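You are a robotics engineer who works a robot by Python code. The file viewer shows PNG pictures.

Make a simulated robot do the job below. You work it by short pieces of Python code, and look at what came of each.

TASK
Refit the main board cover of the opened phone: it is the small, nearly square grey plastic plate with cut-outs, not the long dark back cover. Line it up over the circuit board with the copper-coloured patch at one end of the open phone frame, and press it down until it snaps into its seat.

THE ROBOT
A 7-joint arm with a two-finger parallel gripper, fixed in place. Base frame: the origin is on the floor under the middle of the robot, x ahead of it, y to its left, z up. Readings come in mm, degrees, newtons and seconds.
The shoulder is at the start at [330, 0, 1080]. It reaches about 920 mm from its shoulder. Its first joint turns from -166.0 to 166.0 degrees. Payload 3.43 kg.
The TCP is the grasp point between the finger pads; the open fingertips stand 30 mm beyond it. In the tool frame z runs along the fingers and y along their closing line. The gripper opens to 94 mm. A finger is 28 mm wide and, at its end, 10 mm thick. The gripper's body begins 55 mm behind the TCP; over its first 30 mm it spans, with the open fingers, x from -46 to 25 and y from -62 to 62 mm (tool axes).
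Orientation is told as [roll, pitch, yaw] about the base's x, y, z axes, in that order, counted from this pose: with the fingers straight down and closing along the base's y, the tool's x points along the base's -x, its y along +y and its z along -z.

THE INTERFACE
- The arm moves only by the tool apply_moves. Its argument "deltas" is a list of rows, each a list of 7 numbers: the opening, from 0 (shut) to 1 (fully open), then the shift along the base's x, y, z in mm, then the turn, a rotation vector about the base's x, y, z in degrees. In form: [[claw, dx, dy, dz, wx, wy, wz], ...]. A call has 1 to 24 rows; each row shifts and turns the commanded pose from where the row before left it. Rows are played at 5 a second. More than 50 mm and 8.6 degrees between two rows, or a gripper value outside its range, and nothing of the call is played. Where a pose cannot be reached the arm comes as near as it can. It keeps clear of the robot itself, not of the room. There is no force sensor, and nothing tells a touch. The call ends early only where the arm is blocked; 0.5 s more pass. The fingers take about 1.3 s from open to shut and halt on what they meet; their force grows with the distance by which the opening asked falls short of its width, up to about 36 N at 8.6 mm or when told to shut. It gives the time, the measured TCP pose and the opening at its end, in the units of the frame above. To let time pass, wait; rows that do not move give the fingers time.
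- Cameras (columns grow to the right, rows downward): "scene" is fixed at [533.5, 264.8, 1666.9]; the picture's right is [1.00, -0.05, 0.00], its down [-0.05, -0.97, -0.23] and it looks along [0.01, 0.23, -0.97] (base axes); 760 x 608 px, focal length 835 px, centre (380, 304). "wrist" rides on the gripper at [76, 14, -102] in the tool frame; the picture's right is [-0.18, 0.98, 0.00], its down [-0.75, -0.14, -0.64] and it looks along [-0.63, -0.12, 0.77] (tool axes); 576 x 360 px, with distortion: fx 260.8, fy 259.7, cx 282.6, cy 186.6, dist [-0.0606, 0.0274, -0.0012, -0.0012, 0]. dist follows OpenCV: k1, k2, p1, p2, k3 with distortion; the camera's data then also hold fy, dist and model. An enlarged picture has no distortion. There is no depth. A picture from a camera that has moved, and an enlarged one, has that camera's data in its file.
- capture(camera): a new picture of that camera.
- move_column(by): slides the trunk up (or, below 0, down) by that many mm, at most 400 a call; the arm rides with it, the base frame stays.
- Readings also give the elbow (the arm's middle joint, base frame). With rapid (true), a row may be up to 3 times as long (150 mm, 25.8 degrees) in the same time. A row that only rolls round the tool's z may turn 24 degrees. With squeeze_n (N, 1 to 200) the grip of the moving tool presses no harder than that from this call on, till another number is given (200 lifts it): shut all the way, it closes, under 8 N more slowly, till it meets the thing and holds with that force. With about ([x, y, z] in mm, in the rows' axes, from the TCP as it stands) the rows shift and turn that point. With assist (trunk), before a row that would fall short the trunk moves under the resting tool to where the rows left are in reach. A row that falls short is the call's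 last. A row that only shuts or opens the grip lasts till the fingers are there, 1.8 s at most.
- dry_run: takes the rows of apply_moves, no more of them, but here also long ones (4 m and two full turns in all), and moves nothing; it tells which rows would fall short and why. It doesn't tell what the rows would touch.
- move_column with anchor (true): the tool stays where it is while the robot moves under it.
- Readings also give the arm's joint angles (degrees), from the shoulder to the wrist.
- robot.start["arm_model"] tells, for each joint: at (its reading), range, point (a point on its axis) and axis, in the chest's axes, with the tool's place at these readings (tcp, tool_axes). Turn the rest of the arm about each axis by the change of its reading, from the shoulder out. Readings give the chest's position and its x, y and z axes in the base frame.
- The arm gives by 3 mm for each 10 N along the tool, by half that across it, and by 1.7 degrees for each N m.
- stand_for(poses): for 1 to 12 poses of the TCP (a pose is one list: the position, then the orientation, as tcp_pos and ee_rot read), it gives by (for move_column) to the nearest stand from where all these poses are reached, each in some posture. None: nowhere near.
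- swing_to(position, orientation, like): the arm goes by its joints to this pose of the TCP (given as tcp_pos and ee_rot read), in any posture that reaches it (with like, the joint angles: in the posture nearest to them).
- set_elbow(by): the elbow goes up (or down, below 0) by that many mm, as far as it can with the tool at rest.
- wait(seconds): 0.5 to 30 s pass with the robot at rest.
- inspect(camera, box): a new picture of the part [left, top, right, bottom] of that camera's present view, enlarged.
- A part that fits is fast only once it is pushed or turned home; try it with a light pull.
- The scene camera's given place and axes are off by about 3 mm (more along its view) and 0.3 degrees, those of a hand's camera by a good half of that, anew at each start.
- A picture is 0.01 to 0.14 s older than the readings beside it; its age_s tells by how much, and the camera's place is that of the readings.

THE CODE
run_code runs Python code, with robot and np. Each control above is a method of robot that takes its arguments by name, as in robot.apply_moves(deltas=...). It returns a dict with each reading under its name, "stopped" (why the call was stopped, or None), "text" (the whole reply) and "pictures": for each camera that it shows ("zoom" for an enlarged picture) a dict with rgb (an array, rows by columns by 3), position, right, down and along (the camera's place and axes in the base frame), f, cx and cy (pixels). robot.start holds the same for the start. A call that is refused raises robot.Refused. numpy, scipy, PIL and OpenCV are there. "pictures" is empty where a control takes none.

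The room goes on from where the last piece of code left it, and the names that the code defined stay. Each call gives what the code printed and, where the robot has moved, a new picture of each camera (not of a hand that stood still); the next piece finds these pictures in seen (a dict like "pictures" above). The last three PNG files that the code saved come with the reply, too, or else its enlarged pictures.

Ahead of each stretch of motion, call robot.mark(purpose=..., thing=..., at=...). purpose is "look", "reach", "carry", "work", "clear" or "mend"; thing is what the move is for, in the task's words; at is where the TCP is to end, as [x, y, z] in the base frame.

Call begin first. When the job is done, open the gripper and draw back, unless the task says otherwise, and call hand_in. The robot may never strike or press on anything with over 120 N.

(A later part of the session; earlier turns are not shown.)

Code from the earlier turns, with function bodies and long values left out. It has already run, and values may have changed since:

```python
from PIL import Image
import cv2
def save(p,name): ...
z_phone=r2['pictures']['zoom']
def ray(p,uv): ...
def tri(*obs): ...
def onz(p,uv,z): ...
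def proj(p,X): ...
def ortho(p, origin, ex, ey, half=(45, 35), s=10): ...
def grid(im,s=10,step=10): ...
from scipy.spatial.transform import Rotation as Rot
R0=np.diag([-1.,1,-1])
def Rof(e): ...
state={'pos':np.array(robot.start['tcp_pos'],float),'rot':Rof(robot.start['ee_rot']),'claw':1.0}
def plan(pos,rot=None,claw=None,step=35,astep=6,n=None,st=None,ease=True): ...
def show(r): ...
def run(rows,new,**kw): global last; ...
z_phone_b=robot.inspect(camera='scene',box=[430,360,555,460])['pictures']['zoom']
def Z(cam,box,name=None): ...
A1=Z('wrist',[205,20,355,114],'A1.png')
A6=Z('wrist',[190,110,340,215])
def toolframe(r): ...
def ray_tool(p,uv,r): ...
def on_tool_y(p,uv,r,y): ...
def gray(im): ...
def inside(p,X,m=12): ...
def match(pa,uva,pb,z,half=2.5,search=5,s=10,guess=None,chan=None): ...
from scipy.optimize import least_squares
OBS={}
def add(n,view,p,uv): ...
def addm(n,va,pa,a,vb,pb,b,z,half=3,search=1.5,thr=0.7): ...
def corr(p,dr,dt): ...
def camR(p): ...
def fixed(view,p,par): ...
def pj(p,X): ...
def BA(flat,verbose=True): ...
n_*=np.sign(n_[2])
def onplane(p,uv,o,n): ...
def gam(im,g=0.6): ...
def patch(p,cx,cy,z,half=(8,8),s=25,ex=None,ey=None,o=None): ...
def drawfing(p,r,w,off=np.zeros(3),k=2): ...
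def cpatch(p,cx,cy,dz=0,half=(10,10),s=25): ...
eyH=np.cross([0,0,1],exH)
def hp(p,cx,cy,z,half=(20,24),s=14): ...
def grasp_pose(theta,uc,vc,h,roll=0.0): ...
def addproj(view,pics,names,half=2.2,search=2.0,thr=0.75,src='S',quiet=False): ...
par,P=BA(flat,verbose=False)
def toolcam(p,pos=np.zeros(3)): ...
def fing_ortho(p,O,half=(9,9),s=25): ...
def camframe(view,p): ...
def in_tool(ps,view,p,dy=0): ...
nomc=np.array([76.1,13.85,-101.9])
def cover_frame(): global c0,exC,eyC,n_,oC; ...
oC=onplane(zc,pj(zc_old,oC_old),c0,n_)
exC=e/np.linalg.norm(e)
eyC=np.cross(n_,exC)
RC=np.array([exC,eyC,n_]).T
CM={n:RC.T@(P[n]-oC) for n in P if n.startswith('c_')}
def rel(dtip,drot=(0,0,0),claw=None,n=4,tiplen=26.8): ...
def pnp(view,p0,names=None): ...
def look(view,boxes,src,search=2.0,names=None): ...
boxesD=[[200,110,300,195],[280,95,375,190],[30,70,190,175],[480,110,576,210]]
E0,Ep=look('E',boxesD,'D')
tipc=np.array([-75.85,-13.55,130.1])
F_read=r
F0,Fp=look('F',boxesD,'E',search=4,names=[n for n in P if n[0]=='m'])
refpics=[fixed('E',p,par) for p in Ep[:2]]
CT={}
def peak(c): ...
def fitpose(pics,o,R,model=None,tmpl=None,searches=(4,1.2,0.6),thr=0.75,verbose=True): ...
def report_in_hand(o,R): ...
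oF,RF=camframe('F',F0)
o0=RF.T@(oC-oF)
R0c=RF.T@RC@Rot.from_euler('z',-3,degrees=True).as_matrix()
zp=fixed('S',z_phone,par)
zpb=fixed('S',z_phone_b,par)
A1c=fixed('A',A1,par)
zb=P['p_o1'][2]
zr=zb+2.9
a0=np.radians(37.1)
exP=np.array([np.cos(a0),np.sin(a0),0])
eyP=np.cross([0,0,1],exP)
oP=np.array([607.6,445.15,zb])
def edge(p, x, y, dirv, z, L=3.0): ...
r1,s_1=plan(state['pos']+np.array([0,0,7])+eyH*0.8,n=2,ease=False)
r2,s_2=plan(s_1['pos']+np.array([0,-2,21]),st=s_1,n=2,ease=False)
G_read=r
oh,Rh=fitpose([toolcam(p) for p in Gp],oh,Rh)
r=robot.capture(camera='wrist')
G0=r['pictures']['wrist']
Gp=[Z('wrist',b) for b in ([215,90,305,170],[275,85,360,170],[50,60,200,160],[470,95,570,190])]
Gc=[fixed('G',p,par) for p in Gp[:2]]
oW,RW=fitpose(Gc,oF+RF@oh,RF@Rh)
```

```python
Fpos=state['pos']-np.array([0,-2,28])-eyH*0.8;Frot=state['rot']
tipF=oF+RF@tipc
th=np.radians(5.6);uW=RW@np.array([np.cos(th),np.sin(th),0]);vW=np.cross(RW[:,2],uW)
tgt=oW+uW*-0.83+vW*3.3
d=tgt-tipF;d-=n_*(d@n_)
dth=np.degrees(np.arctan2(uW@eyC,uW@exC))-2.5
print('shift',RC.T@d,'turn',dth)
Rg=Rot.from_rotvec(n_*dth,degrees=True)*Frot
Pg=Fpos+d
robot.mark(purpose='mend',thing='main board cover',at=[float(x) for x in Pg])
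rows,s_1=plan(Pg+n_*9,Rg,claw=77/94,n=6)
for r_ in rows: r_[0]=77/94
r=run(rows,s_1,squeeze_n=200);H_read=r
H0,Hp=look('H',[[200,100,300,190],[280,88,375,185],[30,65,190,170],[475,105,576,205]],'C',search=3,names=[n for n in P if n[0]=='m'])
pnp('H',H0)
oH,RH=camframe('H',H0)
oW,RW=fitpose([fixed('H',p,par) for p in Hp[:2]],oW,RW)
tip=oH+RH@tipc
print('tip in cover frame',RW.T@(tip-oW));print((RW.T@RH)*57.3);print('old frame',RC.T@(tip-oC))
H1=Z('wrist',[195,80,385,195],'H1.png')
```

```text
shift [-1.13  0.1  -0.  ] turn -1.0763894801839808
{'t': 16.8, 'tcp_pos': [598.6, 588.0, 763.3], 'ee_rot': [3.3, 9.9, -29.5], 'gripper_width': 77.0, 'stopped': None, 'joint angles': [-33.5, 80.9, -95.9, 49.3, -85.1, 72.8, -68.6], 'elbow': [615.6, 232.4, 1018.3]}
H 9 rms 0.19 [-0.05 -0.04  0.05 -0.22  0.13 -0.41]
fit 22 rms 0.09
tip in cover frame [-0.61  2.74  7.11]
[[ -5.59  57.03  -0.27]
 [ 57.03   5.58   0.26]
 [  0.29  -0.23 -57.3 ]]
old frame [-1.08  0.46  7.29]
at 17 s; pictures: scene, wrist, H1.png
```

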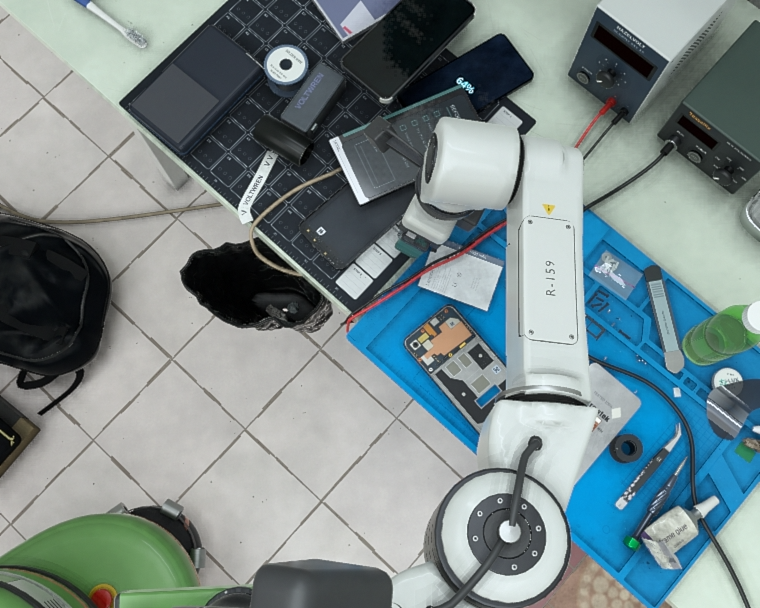

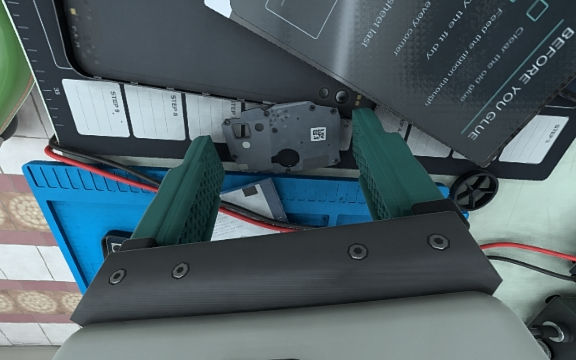

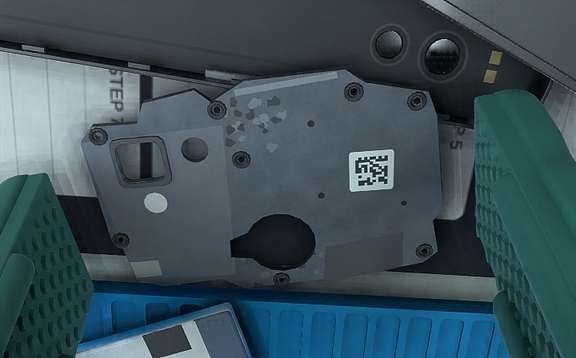

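```python
rows,s_1=rel(RW@np.array([-0.5,0.6,-9.2]),n=4)
cl=65.8/94
rows+=[[77/94,0,0,0,0,0,0],[cl,0,0,0,0,0,0],[cl,0,0,0,0,0,0],[cl,0,0,0,0,0,0]];s_1['claw']=cl
r=run(rows,s_1);I_read=r
I0,Ip=look('I',boxesD,'E',search=3,names=[n for n in P if n[0]=='m']);pnp('I',I0)
oI,RI=camframe('I',I0)
oh,Rh=fitpose([toolcam(p) for p in Ip[:2]],RI.T@(oW-oI),RI.T@RW);report_in_hand(oh,Rh)
print('old frame',RC.T@(oI+RI@tipc-oC))
I1=Z('wrist',[195,85,385,200],'I1.png')
Ia=Z('wrist',[200,125,255,190]);Ib=Z('wrist',[325,100,380,175])
Image.fromarray(np.vstack([gam(Ia['rgb']),gam(Ib['rgb'])])).save('Iab.png')
```

```text
{'t': 18.8, 'tcp_pos': [598.3, 587.1, 755.5], 'ee_rot': [3.3, 9.9, -29.5], 'gripper_width': 67.8, 'stopped': None, 'joint angles': [-34.0, 80.2, -96.1, 48.7, -85.3, 72.2, -68.7], 'elbow': [611.2, 234.9, 1012.8]}
I 8 rms 0.07 [-0.01  0.02  0.09  0.02 -0.08  0.25]
fit 18 rms 0.06
cover origin from tip centre (tool axes) [-4.17  0.72 -1.47]
cover axes in tool (deg)
 [[ -5.61  57.03  -0.04]
 [ 57.02   5.59  -0.22]
 [ -0.23  -0.06 -57.3 ]]
(-35.7, 14.3) [ 13.56 -33.41  -1.34]
(-34.6, -7.6) [ -8.35 -34.45  -1.33]
(32.3, 14) [ 6.61 34.23 -1.62]
(34.3, -6.3) [-13.79  34.24  -1.6 ]
old frame [-2.31  1.39 -1.39]
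at 19 s; pictures: scene, wrist, I1.png, Iab.png
```

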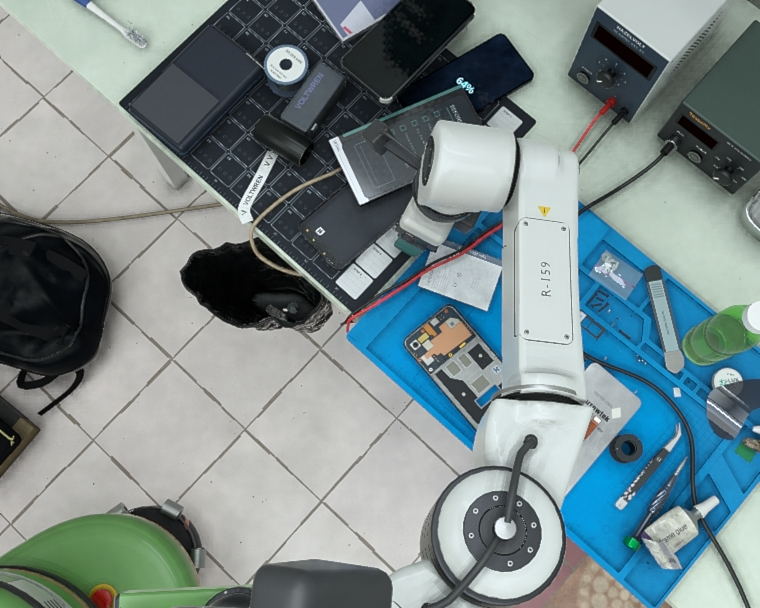

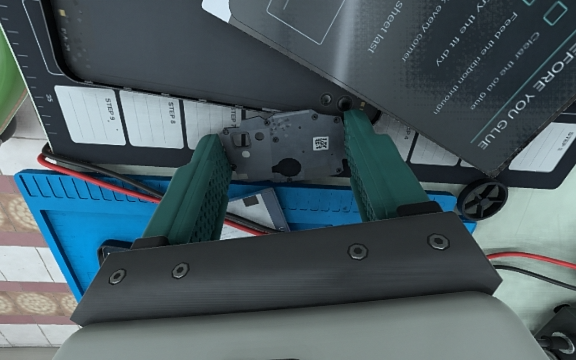

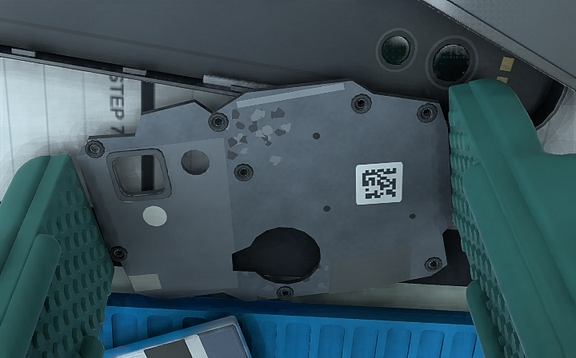

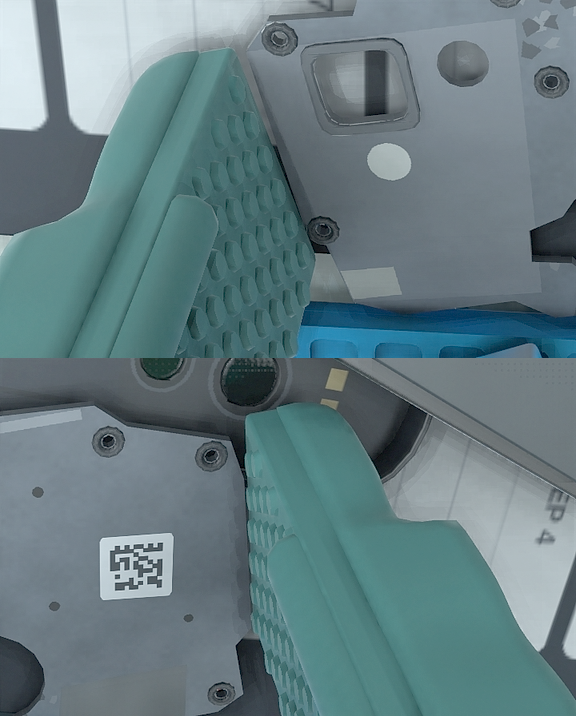

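```python
robot.mark(purpose='carry',thing='main board cover',at=[608,445,758])
r1,s_1=plan(state['pos']+np.array([0,0,9])+eyH*0.8,n=4)
r=run(r1,s_1);J_read=r
Jp=[Z('wrist',b) for b in boxesD[:2]]
J1=Z('wrist',[195,85,385,200],'J1.png')
try:
    oh,Rh=fitpose([toolcam(p) for p in Jp],oh,Rh);report_in_hand(oh,Rh)
except Exception as e: print('no fit',e)
```

```text
{'t': 19.9, 'tcp_pos': [597.8, 588.1, 764.2], 'ee_rot': [3.3, 9.9, -29.5], 'gripper_width': 67.8, 'stopped': None, 'joint angles': [-33.8, 80.9, -95.9, 49.2, -85.1, 72.8, -68.3], 'elbow': [615.4, 233.6, 1020.6]}
fit 18 rms 0.11
cover origin from tip centre (tool axes) [-4.21  0.6  -1.36]
cover axes in tool (deg)
 [[ -5.53  57.04  -0.46]
 [ 57.03   5.51  -0.3 ]
 [ -0.27  -0.48 -57.29]]
(-35.7, 14.3) [ 13.47 -33.55  -1.32]
(-34.6, -7.6) [ -8.44 -34.56  -1.14]
(32.3, 14) [ 6.6  34.1  -1.64]
(34.3, -6.3) [-13.8   34.14  -1.47]
at 20 s; pictures: scene, wrist, J1.png
```

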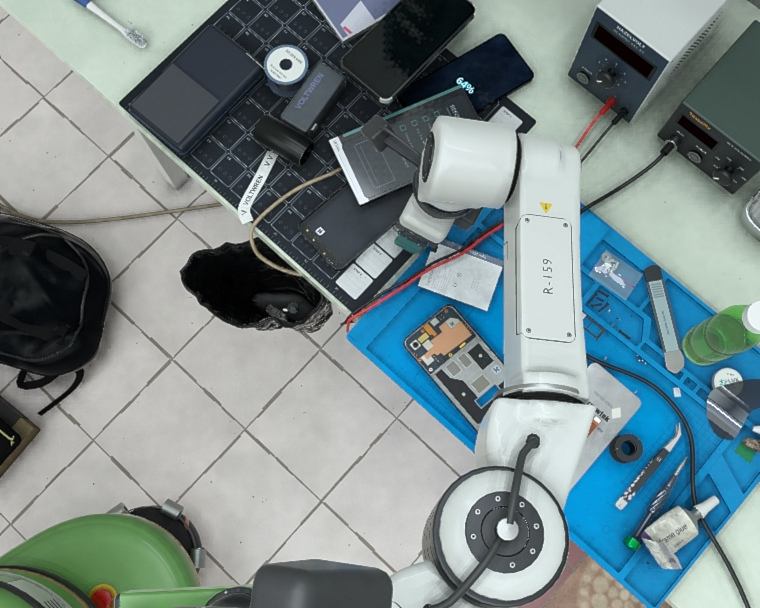

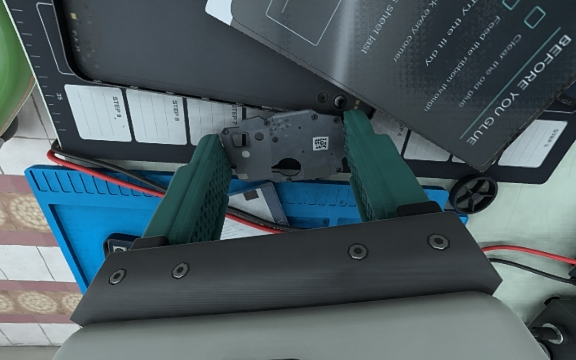

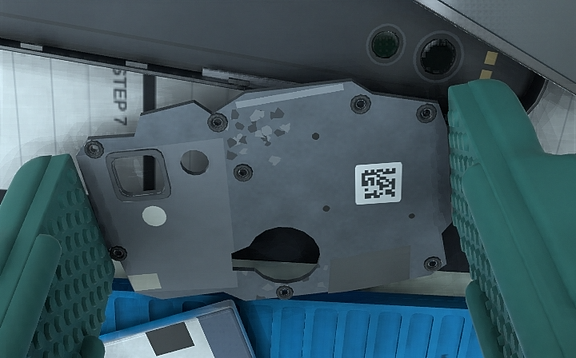

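```python
a0=np.radians(37.05);exP=np.array([np.cos(a0),np.sin(a0),0]);eyP=np.cross([0,0,1],exP);RP=np.array([exP,eyP,[0,0,1]]).T
seat=oP+exP*0.9+eyP*0.2;seat[2]=zr
def tcp_for_cover(o,R):
    Rt=R@Rh.T
    return o-Rt@oh-Rt@nomc,Rot.from_matrix(Rt@R0.T)
pT,rT=tcp_for_cover(seat+np.array([0,0,1.4+8]),RP)
print(pT,rT.as_euler('xyz',degrees=True))
from scipy.spatial.transform import Slerp
def curve(ctrl,rot,n,claw=None,rs=(0.1,0.9)):
    ctrl=np.array(ctrl,float);claw=state['claw'] if claw is None else claw
    def bez(t):
        q=ctrl.copy()
        while len(q)>1:q=q[:-1]*(1-t)+q[1:]*t
        return q[0]
    t=np.linspace(0,1,n+1);s=0.35*t+0.65*(3*t*t-2*t**3)
    ps=np.array([bez(x) for x in s]);dv=(rot*state['rot'].inv()).as_rotvec(degrees=True)
    w=np.clip((t-rs[0])/(rs[1]-rs[0]),0,1);w=3*w*w-2*w**3
    rows=[[float(claw)]+[float(x) for x in ps[i+1]-ps[i]]+[float(x) for x in dv*(w[i+1]-w[i])] for i in range(n)]
    return rows,{'pos':ctrl[-1],'rot':rot,'claw':claw},ps
p0=state['pos']
rows,s_1,ps=curve([p0,p0+[0,0,48],pT+[0,0,45],pT],rT,16)
print(ps)
r=run(rows,s_1);K_read=r
K0=robot.capture(camera='wrist')['pictures']['wrist']
Kp=[Z('wrist',b) for b in boxesD[:2]]
K1=Z('wrist',[195,75,385,200],'K1.png')
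K2=Z('wrist',[205,80,300,140]);K3=Z('wrist',[270,70,365,130]);K4=Z('wrist',[220,175,370,235],'K4.png')
try:
    oh,Rh=fitpose([toolcam(p) for p in Kp],oh,Rh);report_in_hand(oh,Rh)
except Exception as e: print('no fit',e)
```

```text
[604.81 448.42 767.4 ] [ -0.31  -0.46 -47.42]
[[595.08 588.08 764.1 ]
 [595.11 587.73 768.18]
 [595.23 586.03 773.69]
 [595.51 582.02 779.94]
 [596.   574.99 786.23]
 [596.72 564.64 791.92]
 [597.65 551.2  796.47]
 [598.76 535.37 799.45]
 [599.95 518.25 800.63]
 [601.14 501.12 799.9 ]
 [602.25 485.29 797.37]
 [603.18 471.85 793.28]
 [603.9  461.5  788.05]
 [604.39 454.47 782.21]
 [604.67 450.47 776.38]
 [604.79 448.77 771.23]
 [604.81 448.42 767.4 ]]
{'t': 23.6, 'tcp_pos': [606.2, 448.5, 767.3], 'ee_rot': [-0.4, -0.4, -47.4], 'gripper_width': 67.8, 'stopped': None, 'joint angles': [-16.1, 86.8, -103.5, 81.0, -91.1, 76.8, -35.0], 'elbow': [675.4, 140.3, 1054.1]}
fit 18 rms 0.05
cover origin from tip centre (tool axes) [-4.2   0.59 -1.38]
cover axes in tool (deg)
 [[ -5.58  57.03  -0.52]
 [ 57.02   5.56  -0.2 ]
 [ -0.16  -0.53 -57.29]]
(-35.7, 14.3) [ 13.51 -33.55  -1.41]
(-34.6, -7.6) [ -8.39 -34.58  -1.21]
(32.3, 14) [ 6.59 34.1  -1.6 ]
(34.3, -6.3) [-13.81  34.12  -1.42]
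at 24 s; pictures: scene, wrist, K1.png, K4.png
```

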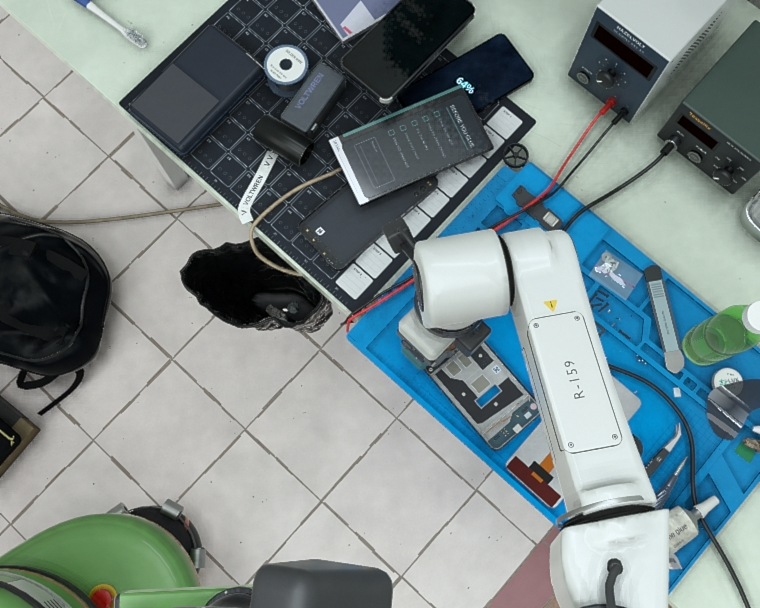

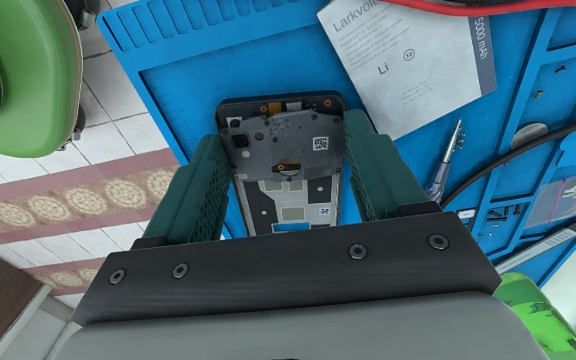

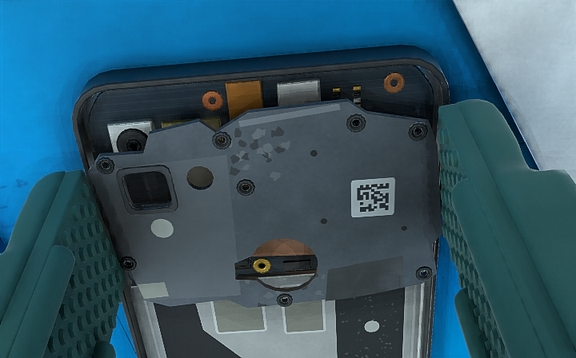

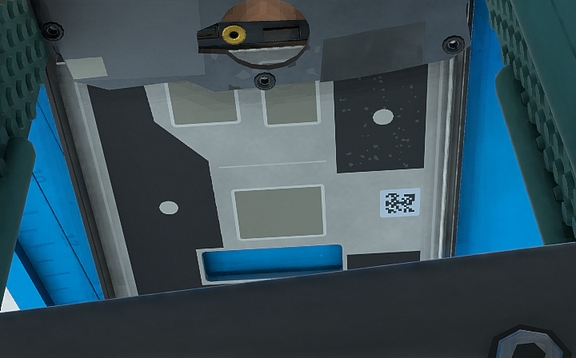

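```python
boxesK=[[235,85,345,125],[255,150,325,190],[235,180,350,232],[350,35,440,95],[455,10,520,70]]
pn=['p_o1','p_o2','p_yel','q_d1','q_d3','q_qr','b_10','b_Li','b_mAh']
Kq=[Z('wrist',b) for b in boxesK]
for n in pn:
    addproj('K',Kq,[n],src='A' if n[0]!='b' else 'S',half=2.2 if n[0]=='p' else 3.5,search=2.5,thr=0.7)
pnp('K',K0)
def where(view,p0):
    o,R=camframe(view,p0);oc=o+R@oh;Rc=R@Rh
    print('cover - seat (phone axes)',RP.T@(oc-seat),'rot',Rot.from_matrix(RP.T@Rc).as_rotvec(degrees=True))
    for sy in(-1,1): print([np.round(RP.T@(o+R@(tipc+np.array([14*sx,sy*35.5,0]))-seat),2) for sx in(-1,1)])
    return oc,Rc
ocK,RcK=where('K',K0)
for n in pn:
    for v_,p,uv in OBS[n]:
        if v_=='K': print(n,pj(fixed('K',p,par),P[n])-uv)
```

```text
p_o1 0.89 [-0.24 -0.89  0.  ]
p_o2 0.91 [-0.03 -0.84  0.  ]
p_yel 0.96 [ 0.03 -1.23  0.  ]
q_d1 1.0 [ 0.02 -1.39  0.  ]
q_d3 1.0 [ 0.17 -1.23  0.  ]
q_qr 0.97 [ 0.27 -1.31  0.  ]
b_10 0.96 [-0.14 -0.63  0.  ]
b_Li 0.99 [-0.18 -0.66  0.  ]
b_mAh 0.95 [-0.07 -0.55  0.  ]
K 9 rms 0.36 [ 0.19 -0.03  0.    0.29  0.16 -0.61]
cover - seat (phone axes) [ 1.03 -1.33  8.5 ] rot [ 0.12  0.05 -0.03]
[array([-33.96, -14.58,   7.34]), array([-36.66,  13.29,   7.15])]
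[array([36.71, -7.72,  7.04]), array([34.  , 20.15,  6.85])]
p_o1 [-0.07  0.53]
p_o2 [-0.2  -0.51]
p_yel [-0.08 -0.73]
q_d1 [-0.16  0.87]
q_d3 [ 0.2  -0.37]
q_qr [0.23 0.11]
b_10 [0.05 0.01]
b_Li [0.06 0.38]
b_mAh [0.04 0.06]
at 24 s; pictures: 125_zoom.png, 126_zoom.png, 127_zoom.png
```

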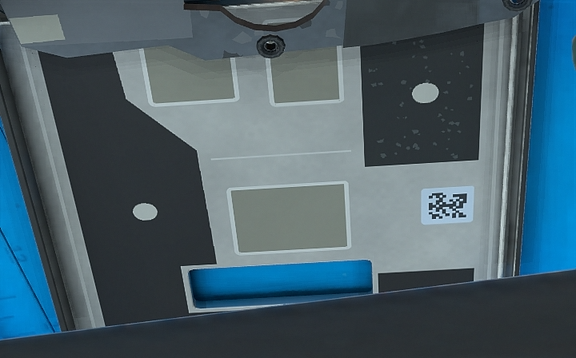

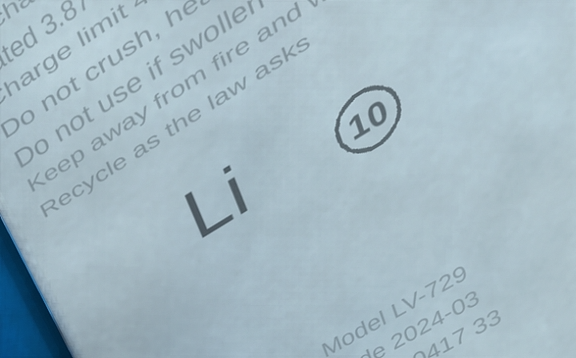

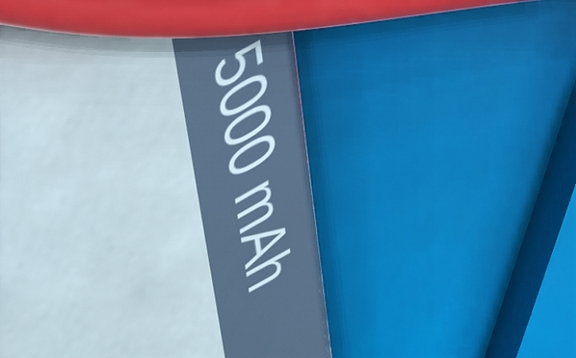

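```python
robot.mark(purpose='carry',thing='main board cover',at=[603.2,448.9,761.0])
rows,s_1=rel(RP@np.array([-1.03,1.33,-6.2]),RP@np.array([-0.0,-0.05,0.03]),n=4)
r=run(rows,s_1);L_read=r
L0=robot.capture(camera='wrist')['pictures']['wrist']
Lp=[Z('wrist',b) for b in boxesD[:2]]
boxesL=[[235,90,345,130],[255,155,325,195],[235,185,350,235],[350,35,445,100],[460,10,530,75]]
Lq=[Z('wrist',b) for b in boxesL]
oh,Rh=fitpose([toolcam(p) for p in Lp],oh,Rh);report_in_hand(oh,Rh)
for n in pn: addproj('L',Lq,[n],src='K',half=2.2 if n[0]=='p' else 3.5,search=2.5,thr=0.8)
pnp('L',L0);ocL,RcL=where('L',L0)
L1=Z('wrist',[195,85,385,205],'L1.png')
def topview(pics,z,name,half=(44,34),s=11):
    O=oP.copy();O[2]=z;acc=None
    for p in pics:
        im=ortho(p,O,exP,eyP,half,s)
        acc=im if acc is None else np.where(acc.sum(2,keepdims=True)>0,acc,im)
    Image.fromarray(grid(gam(acc,0.65),s)).save(name)
topview([fixed('L',L1,par)],zr+1,'Ltop.png')
```

```text
{'t': 24.8, 'tcp_pos': [604.5, 449.7, 760.3], 'ee_rot': [-0.4, -0.4, -47.4], 'gripper_width': 67.8, 'stopped': None, 'joint angles': [-16.3, 86.2, -103.9, 80.8, -91.5, 76.3, -34.9], 'elbow': [674.7, 139.5, 1047.6]}
fit 19 rms 0.06
cover origin from tip centre (tool axes) [-4.21  0.6  -1.37]
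cover axes in tool (deg)
 [[ -5.56  57.03  -0.46]
 [ 57.03   5.54  -0.22]
 [ -0.19  -0.47 -57.3 ]]
(-35.7, 14.3) [ 13.49 -33.55  -1.37]
(-34.6, -7.6) [ -8.42 -34.57  -1.19]
(32.3, 14) [ 6.6  34.1  -1.59]
(34.3, -6.3) [-13.8   34.13  -1.43]
p_o2 0.86 [ 0.43 -0.38  0.  ]
q_d1 1.0 [ 0.79 -1.58  0.  ]
q_d3 1.0 [ 0.88 -0.99  0.  ]
q_qr 0.99 [ 1.06 -1.17  0.  ]
b_10 0.99 [ 0.51 -0.11  0.  ]
b_Li 1.0 [ 0.49 -0.19  0.  ]
b_mAh 0.99 [0.56 0.   0.  ]
L 7 rms 0.27 [ 0.26 -0.01  0.   -0.09 -0.46 -0.79]
cover - seat (phone axes) [-0.14 -0.06  1.94] rot [0.11 0.07 0.03]
[array([-35.12, -13.33,   0.81]), array([-37.85,  14.54,   0.65])]
[array([35.55, -6.41,  0.45]), array([32.82, 21.45,  0.29])]
at 25 s; pictures: scene, wrist, L1.png, Ltop.png
```

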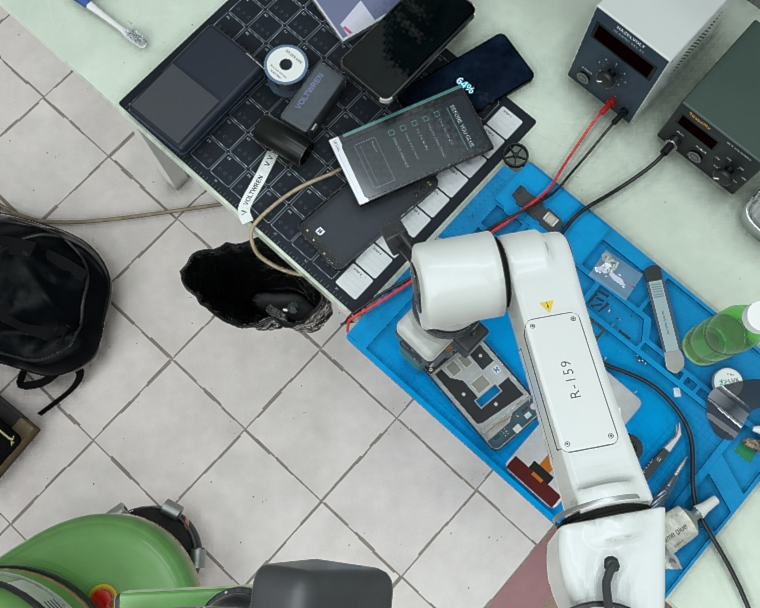

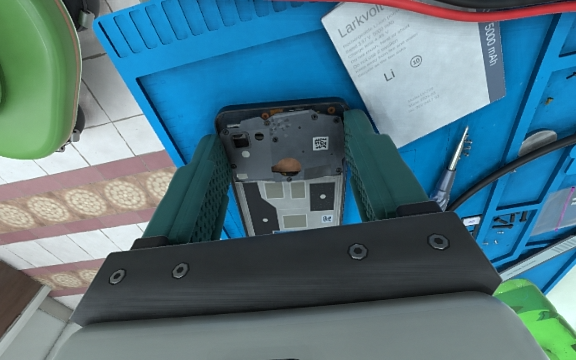

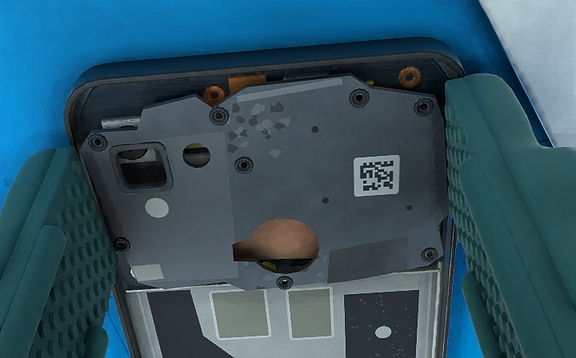

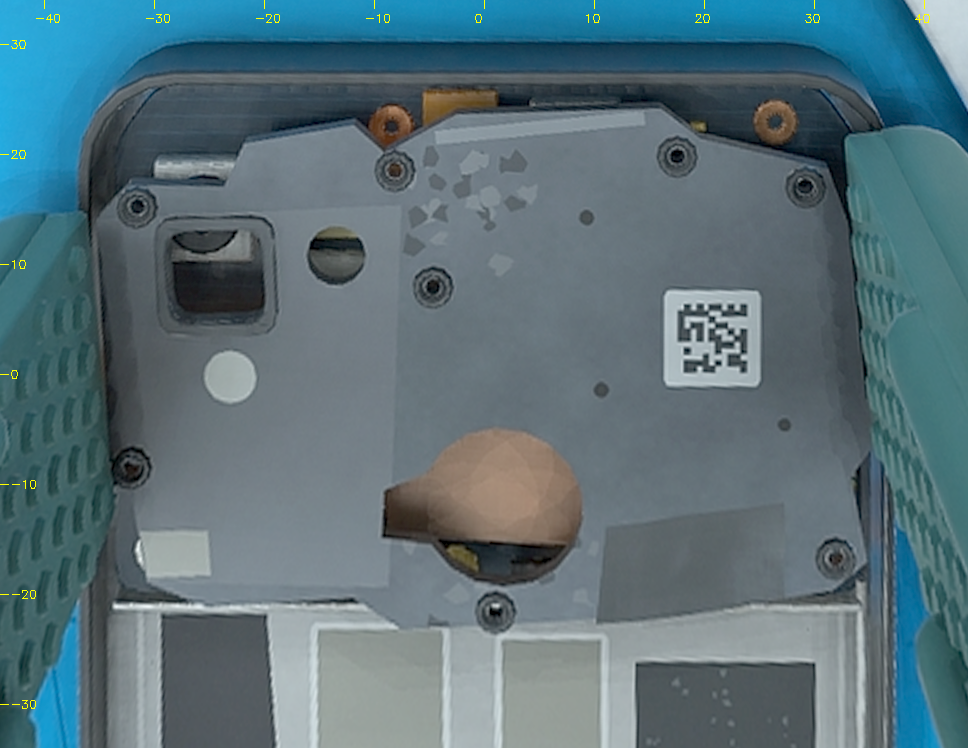

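```python
rows,s_1=rel(RP@np.array([0.1,0.35,-0.5]),n=1)
op=75/94
rows+=[[op,0,0,0,0,0,0],[op,0,0,0,0,0,0]];s_1['claw']=op
r2,s_2=plan(s_1['pos']+np.array([0,0,7]),st=s_1,n=2)
r=run(rows+r2,s_2);M_read=r
N0=robot.capture(camera='wrist')['pictures']['wrist']
boxesN=[[205,100,300,190],[275,90,370,185]]
Np=[Z('wrist',b) for b in boxesN]
Nq=[Z('wrist',b) for b in boxesK]
for n in pn: addproj('N',Nq,[n],src='K',half=2.2 if n[0]=='p' else 3.5,search=2.5,thr=0.8)
pnp('N',N0)
oS,RS=fitpose([fixed('N',p,par) for p in Np],seat+np.array([0,0,0.3]),RP)
def rep(oS,RS):
    print('cover - seat',RP.T@(oS-seat),'rot',Rot.from_matrix(RP.T@RS).as_rotvec(degrees=True))
    print('corner heights over rim',[round(float((oS+RS@np.array([x,y,0]))[2]-zr),2) for x,y in((-33,16),(31,18),(33,-17),(-31,-18))])
rep(oS,RS)
N1=Z('wrist',[195,80,385,200],'N1.png')
topview([fixed('N',N1,par)],zr,'Ntop.png')
```

```text
{'t': 26.5, 'tcp_pos': [604.9, 450.5, 766.6], 'ee_rot': [-0.4, -0.4, -47.4], 'gripper_width': 74.8, 'stopped': None, 'joint angles': [-16.3, 86.8, -103.4, 81.0, -91.1, 76.8, -34.8], 'elbow': [676.2, 135.5, 1054.3]}
q_d1 1.0 [-0.22  0.62  0.  ]
q_d3 1.0 [-0.08  0.85  0.  ]
q_qr 0.98 [-0.04  0.72  0.  ]
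b_10 0.97 [-0.29  1.04  0.  ]
b_Li 0.99 [-0.29  1.02  0.  ]
b_mAh 1.0 [-0.24  1.07  0.  ]
N 6 rms 0.23 [ 0.11  0.24  0.02  0.92 -1.33  0.22]
fit 18 rms 0.08
cover - seat [ 0.54  0.86 -0.03] rot [ 0.54  0.04 -0.03]
corner heights over rim [0.15, 0.12, -0.22, -0.18]
at 27 s; pictures: scene, wrist, N1.png, Ntop.png
```

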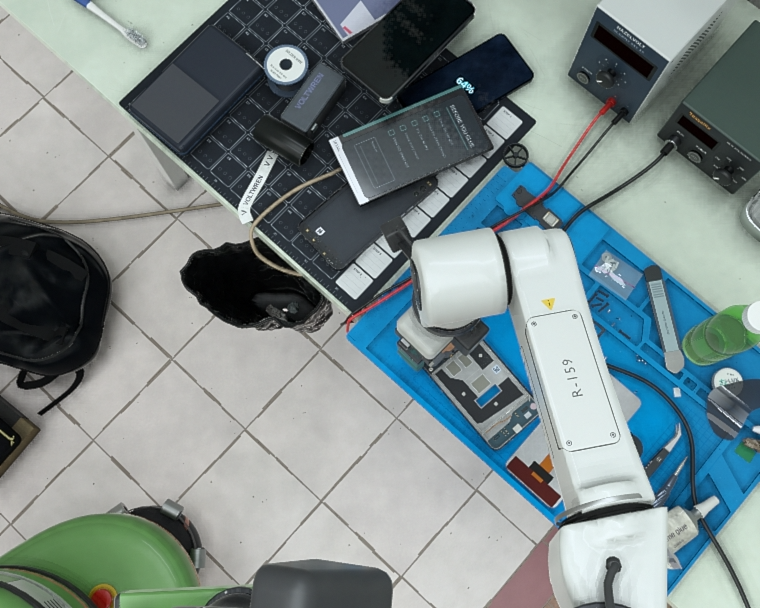

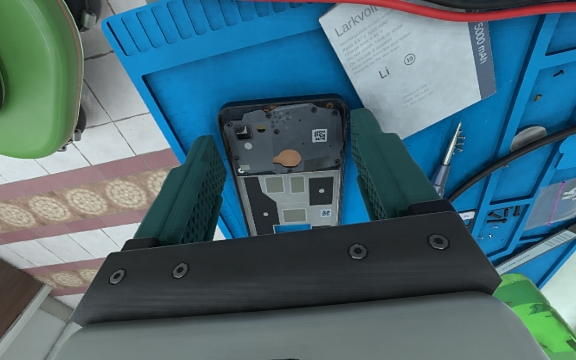

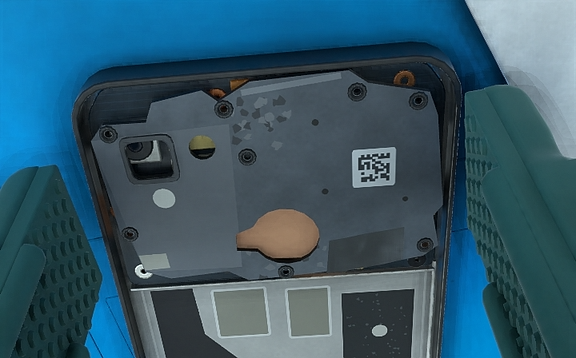

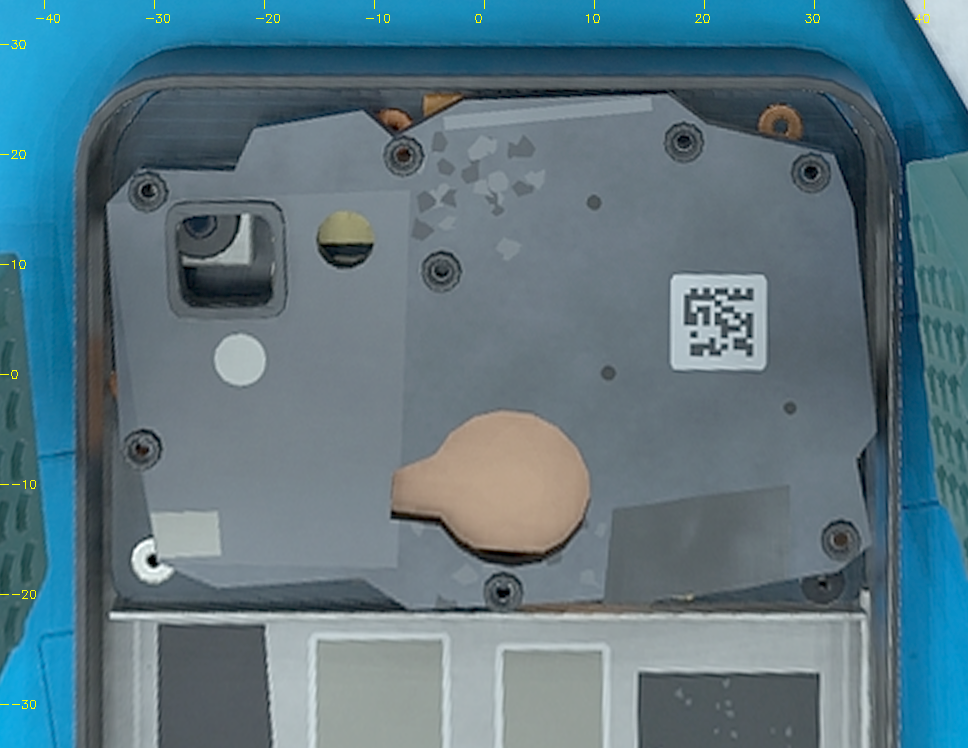

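```python
zq=P['q_d1'][2]
ims=gam(ortho(zp,np.array([*oP[:2],zq])-eyP*45,exP,eyP,(40,30),10));
Kc=fixed('K',Kq[2],par)
# more marks: corners of the pads in the battery bay, rim corners, mat lines
extra={}
for n,uv in {'q_a':(366,470),'q_b':(417,529),'q_c':(467,485),'q_e':(496,474),'q_f':(533,442),'q_g':(594,486),'q_h':(661,429),'q_i':(402,537),'q_j':(474,549),'q_k':(593,511)}.items():
    OBS[n]=[('S',z_phone,np.array(uv,float))];P[n]=onz(zp,uv,zq);extra[n]=1
for n,(x,y) in {'t_l':(-34.5,24.3),'t_r':(34.6,24.4)}.items():
    X=oP+exP*x+eyP*y;X[2]=zr;P[n]=X;OBS[n]=[('S',z_phone,pj(zp,X))]
qn=['q_d1','q_d3','q_qr']+list(extra)
def measure(view,bx_cover,bx_ref,o0,R0_,names,search=2.0):
    p0=robot.capture(camera='wrist')['pictures']['wrist']
    pc=[Z('wrist',b) for b in bx_cover];pq=[Z('wrist',b) for b in bx_ref]
    for n in names:
        addproj(view,pq,[n],src='S',half=3.0,search=search,thr=0.85,quiet=True)
    pnp(view,p0)
    o,R=fitpose([fixed(view,p,par) for p in pc],o0,R0_,searches=(2.5,1,0.6));rep(o,R)
    return p0,pc,pq,o,R
refN=[[235,165,345,232],[350,35,440,95],[455,10,520,70],[335,55,400,105]]
allref=qn+['b_10','b_Li','b_mAh','b_Rec']
N0,Np,Nq,oS,RS=measure('N2',boxesN,refN,oS,RS,allref)
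topview([fixed('N2',p,par) for p in Np],zr,'Ntop.png')
oN,RN=camframe('N2',N0);print('tip rel cover',RP.T@(oN+RN@tipc-oS));print(RP.T@RN*57.3)
```

```text
N2 16 rms 0.2 [ 0.08  0.25 -0.    0.99 -1.24  0.15]
fit 18 rms 0.08
cover - seat [ 0.56  0.85 -0.08] rot [ 0.53  0.07 -0.05]
corner heights over rim [0.11, 0.05, -0.28, -0.21]
tip rel cover [-1.46  4.17  7.82]
[[ -5.5   57.03  -0.48]
 [ 57.04   5.5   -0.22]
 [ -0.18  -0.49 -57.3 ]]
at 27 s; pictures: Ntop.png
```

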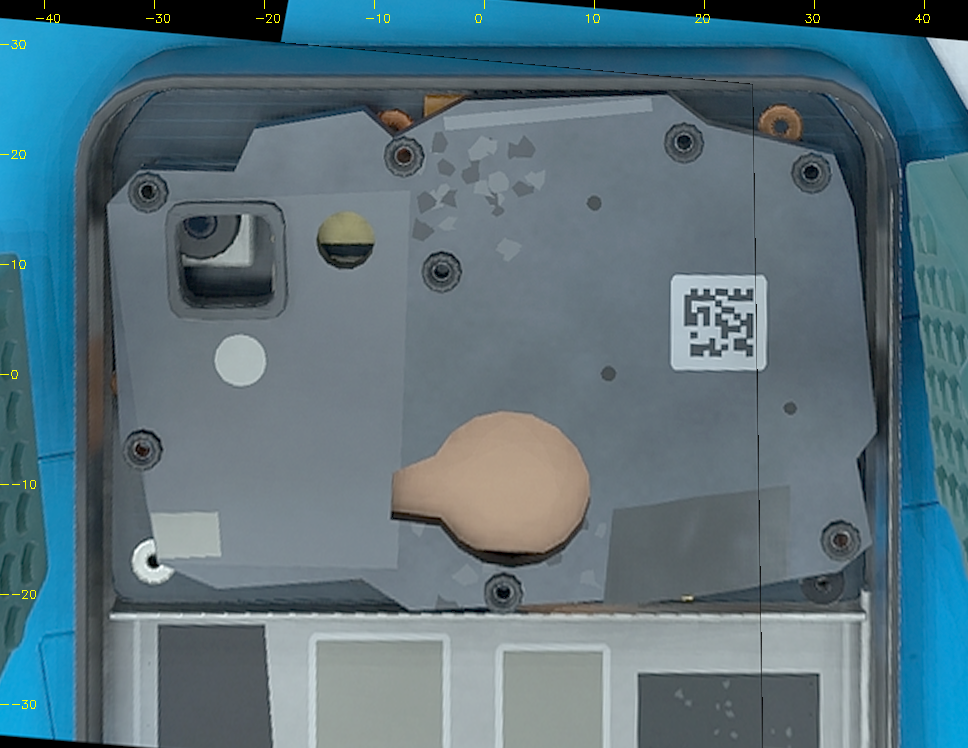

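```python
robot.mark(purpose='work',thing='main board cover',at=[607.6,448.3,758.8])
cp=32/94
dr=Rot.from_matrix(RP@Rot.from_euler('z',5.5,degrees=True).as_matrix()@np.array([[0,1,0],[1,0,0],[0,0,-1.]])@RN.T).as_rotvec(degrees=True);print(dr)
r1,s_1=rel(RP@np.array([0.8,-3.2,-3.5]),dr,claw=cp,n=5)
for r_ in r1:r_[0]=cp
r2,s_2=plan(s_1['pos']+np.array([0,0,-4.3-7.5]),st=s_1,n=6,ease=False)
r=run(r1+r2+[[cp,0,0,0,0,0,0]]*2,s_2);Q_read=r
Q1=Z('wrist',[195,90,385,210],'Q1.png')
Q0,Qp,Qq,oQ,RQ=measure('Q',[[205,105,300,195],[275,95,370,190]],[[225,180,350,235],[350,35,450,105],[455,10,530,75],[335,60,405,110]],oS,RS,allref,search=2.5)
o_,R_=camframe('Q',Q0);print('tip rel cover',RP.T@(o_+R_@tipc-oQ),'state z',state['pos'])
```

```text
[ 0.47 -0.24 -0.01]
{'t': 29.2, 'tcp_pos': [607.2, 447.4, 759.2], 'ee_rot': [0.1, -0.3, -47.5], 'gripper_width': 32.3, 'stopped': None, 'joint angles': [-15.9, 86.1, -104.0, 81.0, -92.0, 75.8, -34.9], 'elbow': [676.7, 137.5, 1044.4]}
Q 13 rms 3.14 [ 0.06  0.   -0.04  0.73 -0.73  0.14]
fit 15 rms 0.09
cover - seat [ 0.38  0.78 -0.19] rot [ 0.32 -0.14 -0.09]
corner heights over rim [-0.18, -0.02, -0.21, -0.37]
tip rel cover [-0.32  0.65 -0.28] state z [605.49 446.89 752.4 ]
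at 29 s; pictures: scene, wrist, Q1.png
```

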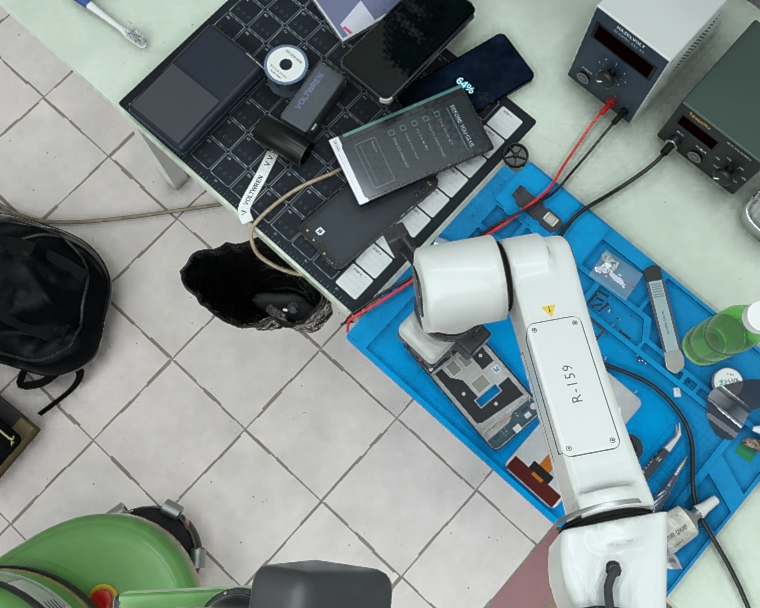

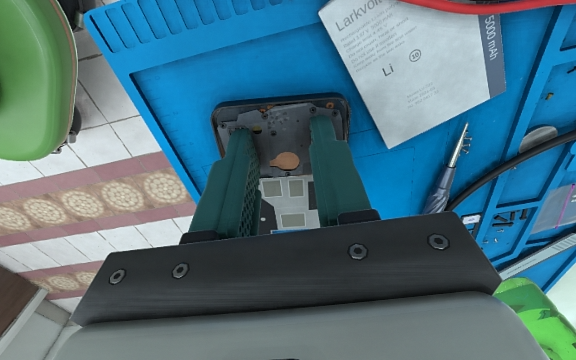

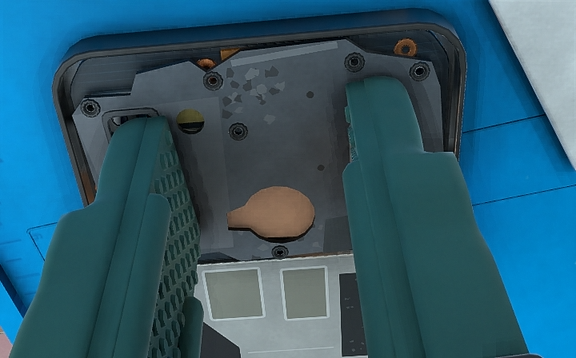

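```python
def prune(view,lim=1.5):
    for n in OBS:
        keep=[]
        for o in OBS[n]:
            if o[0]==view and n in P:
                e=pj(fixed(view,o[1],par),P[n])-o[2]
                print(n,e,end='; ')
                if np.linalg.norm(e)>lim: print('DROP',end=' ');continue
            keep.append(o)
        OBS[n]=keep
    print()
prune('Q');pnp('Q',Q0)
oQ,RQ=fitpose([fixed('Q',p,par) for p in Qp],oQ,RQ,searches=(1,0.6));rep(oQ,RQ)
def mosaic(pics,O,half,s):
    acc=None
    for p in pics:
        im=ortho(p,O,exP,eyP,half,s);m=cv2.erode((im.sum(2)>0).astype(np.uint8),np.ones((5,5)))[...,None]
        im=im*m;acc=im if acc is None else np.where(acc.sum(2,keepdims=True)>0,acc,im)
    return gam(acc,0.6)
O=oP+eyP*18;O[2]=zr
a=mosaic([fixed('N2',p,par) for p in Np],O,(40,12),18);b=mosaic([fixed('Q',p,par) for p in Qp],O,(40,12),18)
Image.fromarray(np.vstack([a,b])).save('cmp.png')
```

```text
b_10 [-0.18 -0.19]; b_Li [0.11 0.39]; b_mAh [-0.01 -0.06]; b_Rec [0.13 0.19]; q_d1 [0.36 0.67]; q_b [-1.05 -0.27]; q_c [0.14 0.22]; q_e [0.18 0.01]; q_f [ 0.13 -0.32]; q_g [ 0.24 -0.16]; q_i [-13.16  -8.98]; DROP q_j [0.39 0.65]; q_k [0.35 0.02]; 
Q 12 rms 0.34 [ 0.06  0.07 -0.02  0.89 -0.76  0.25]
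fit 14 rms 0.09
cover - seat [ 0.38  0.76 -0.14] rot [ 0.35 -0.04 -0.09]
corner heights over rim [-0.06, -0.01, -0.22, -0.27]
at 29 s; pictures: cmp.png
```

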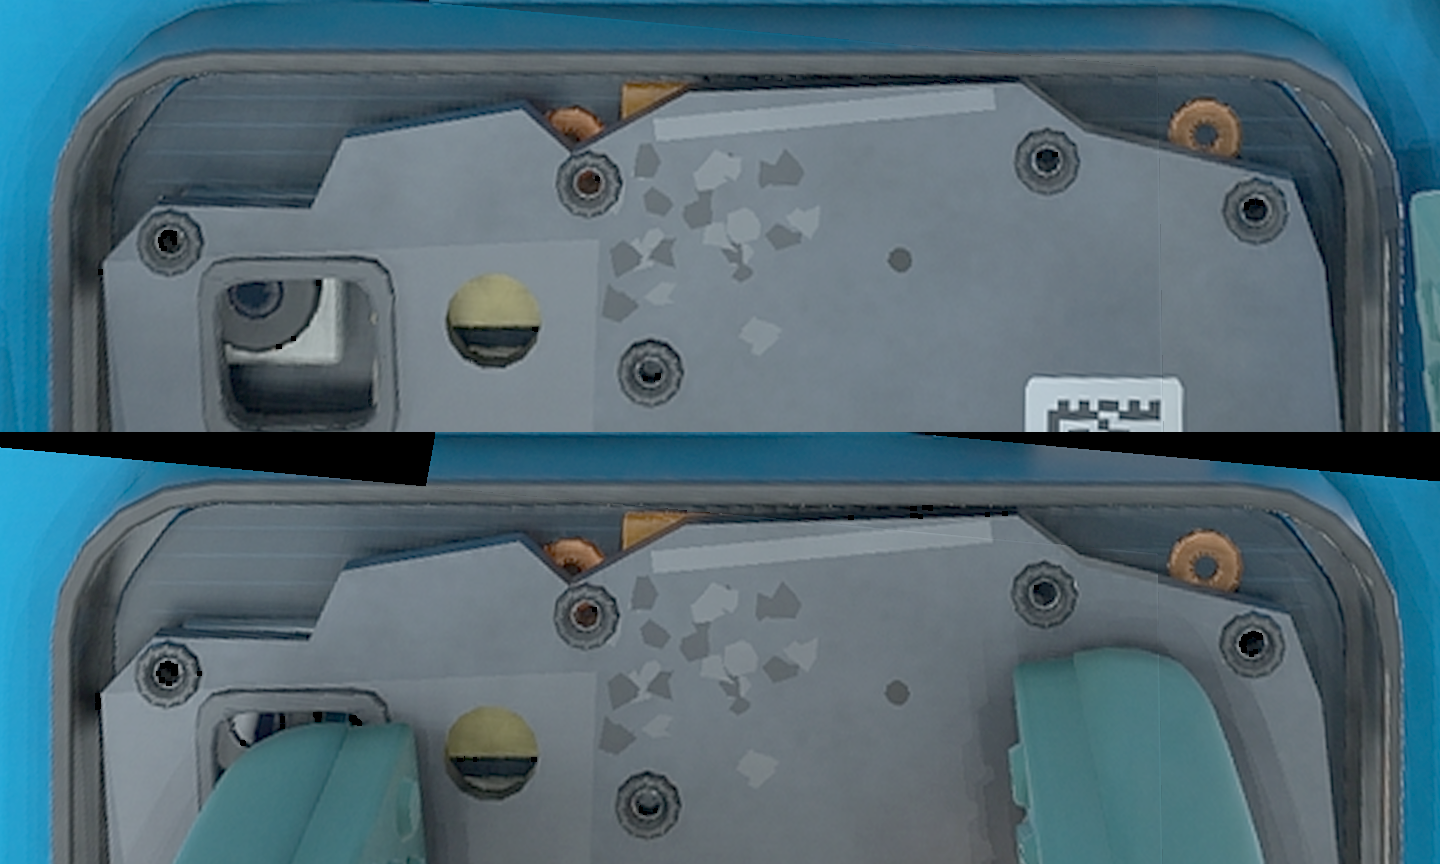

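```python
rows,s_1=plan(state['pos']+np.array([0,0,-5.5]),n=4,ease=False)
r=run(rows+[[cp,0,0,0,0,0,0]],s_1);R_read=r
refQ=[[225,180,350,235],[350,35,450,105],[455,10,530,75],[335,60,405,110]]
boxQ=[[205,105,300,195],[275,95,370,190]]
nm=[n for n in allref if n!='q_i']
T0,Tp,Tq,oT,RT=measure('T',boxQ,refQ,oQ,RQ,nm,search=2.5)
o_,R_=camframe('T',T0);print('tip rel cover',RP.T@(o_+R_@tipc-oT),'tip rel seat',RP.T@(o_+R_@tipc-seat))
c=mosaic([fixed('T',p,par) for p in Tp],O,(40,12),18)
Image.fromarray(np.vstack([b,c])).save('cmp.png')
```

```text
{'t': 30.3, 'tcp_pos': [607.2, 447.5, 759.1], 'ee_rot': [0.1, -0.3, -47.5], 'gripper_width': 32.3, 'stopped': None, 'joint angles': [-15.9, 86.1, -104.0, 80.9, -92.0, 75.7, -35.0], 'elbow': [676.7, 137.5, 1044.4]}
T 12 rms 0.32 [ 0.02  0.07 -0.03  0.86 -0.78  0.22]
fit 14 rms 0.09
cover - seat [ 0.42  0.82 -0.14] rot [ 0.28  0.   -0.14]
corner heights over rim [-0.05, -0.05, -0.22, -0.22]
tip rel cover [-0.29  0.66 -0.4 ] tip rel seat [ 0.13  1.48 -0.53]
at 30 s; pictures: scene, wrist, cmp.png
```

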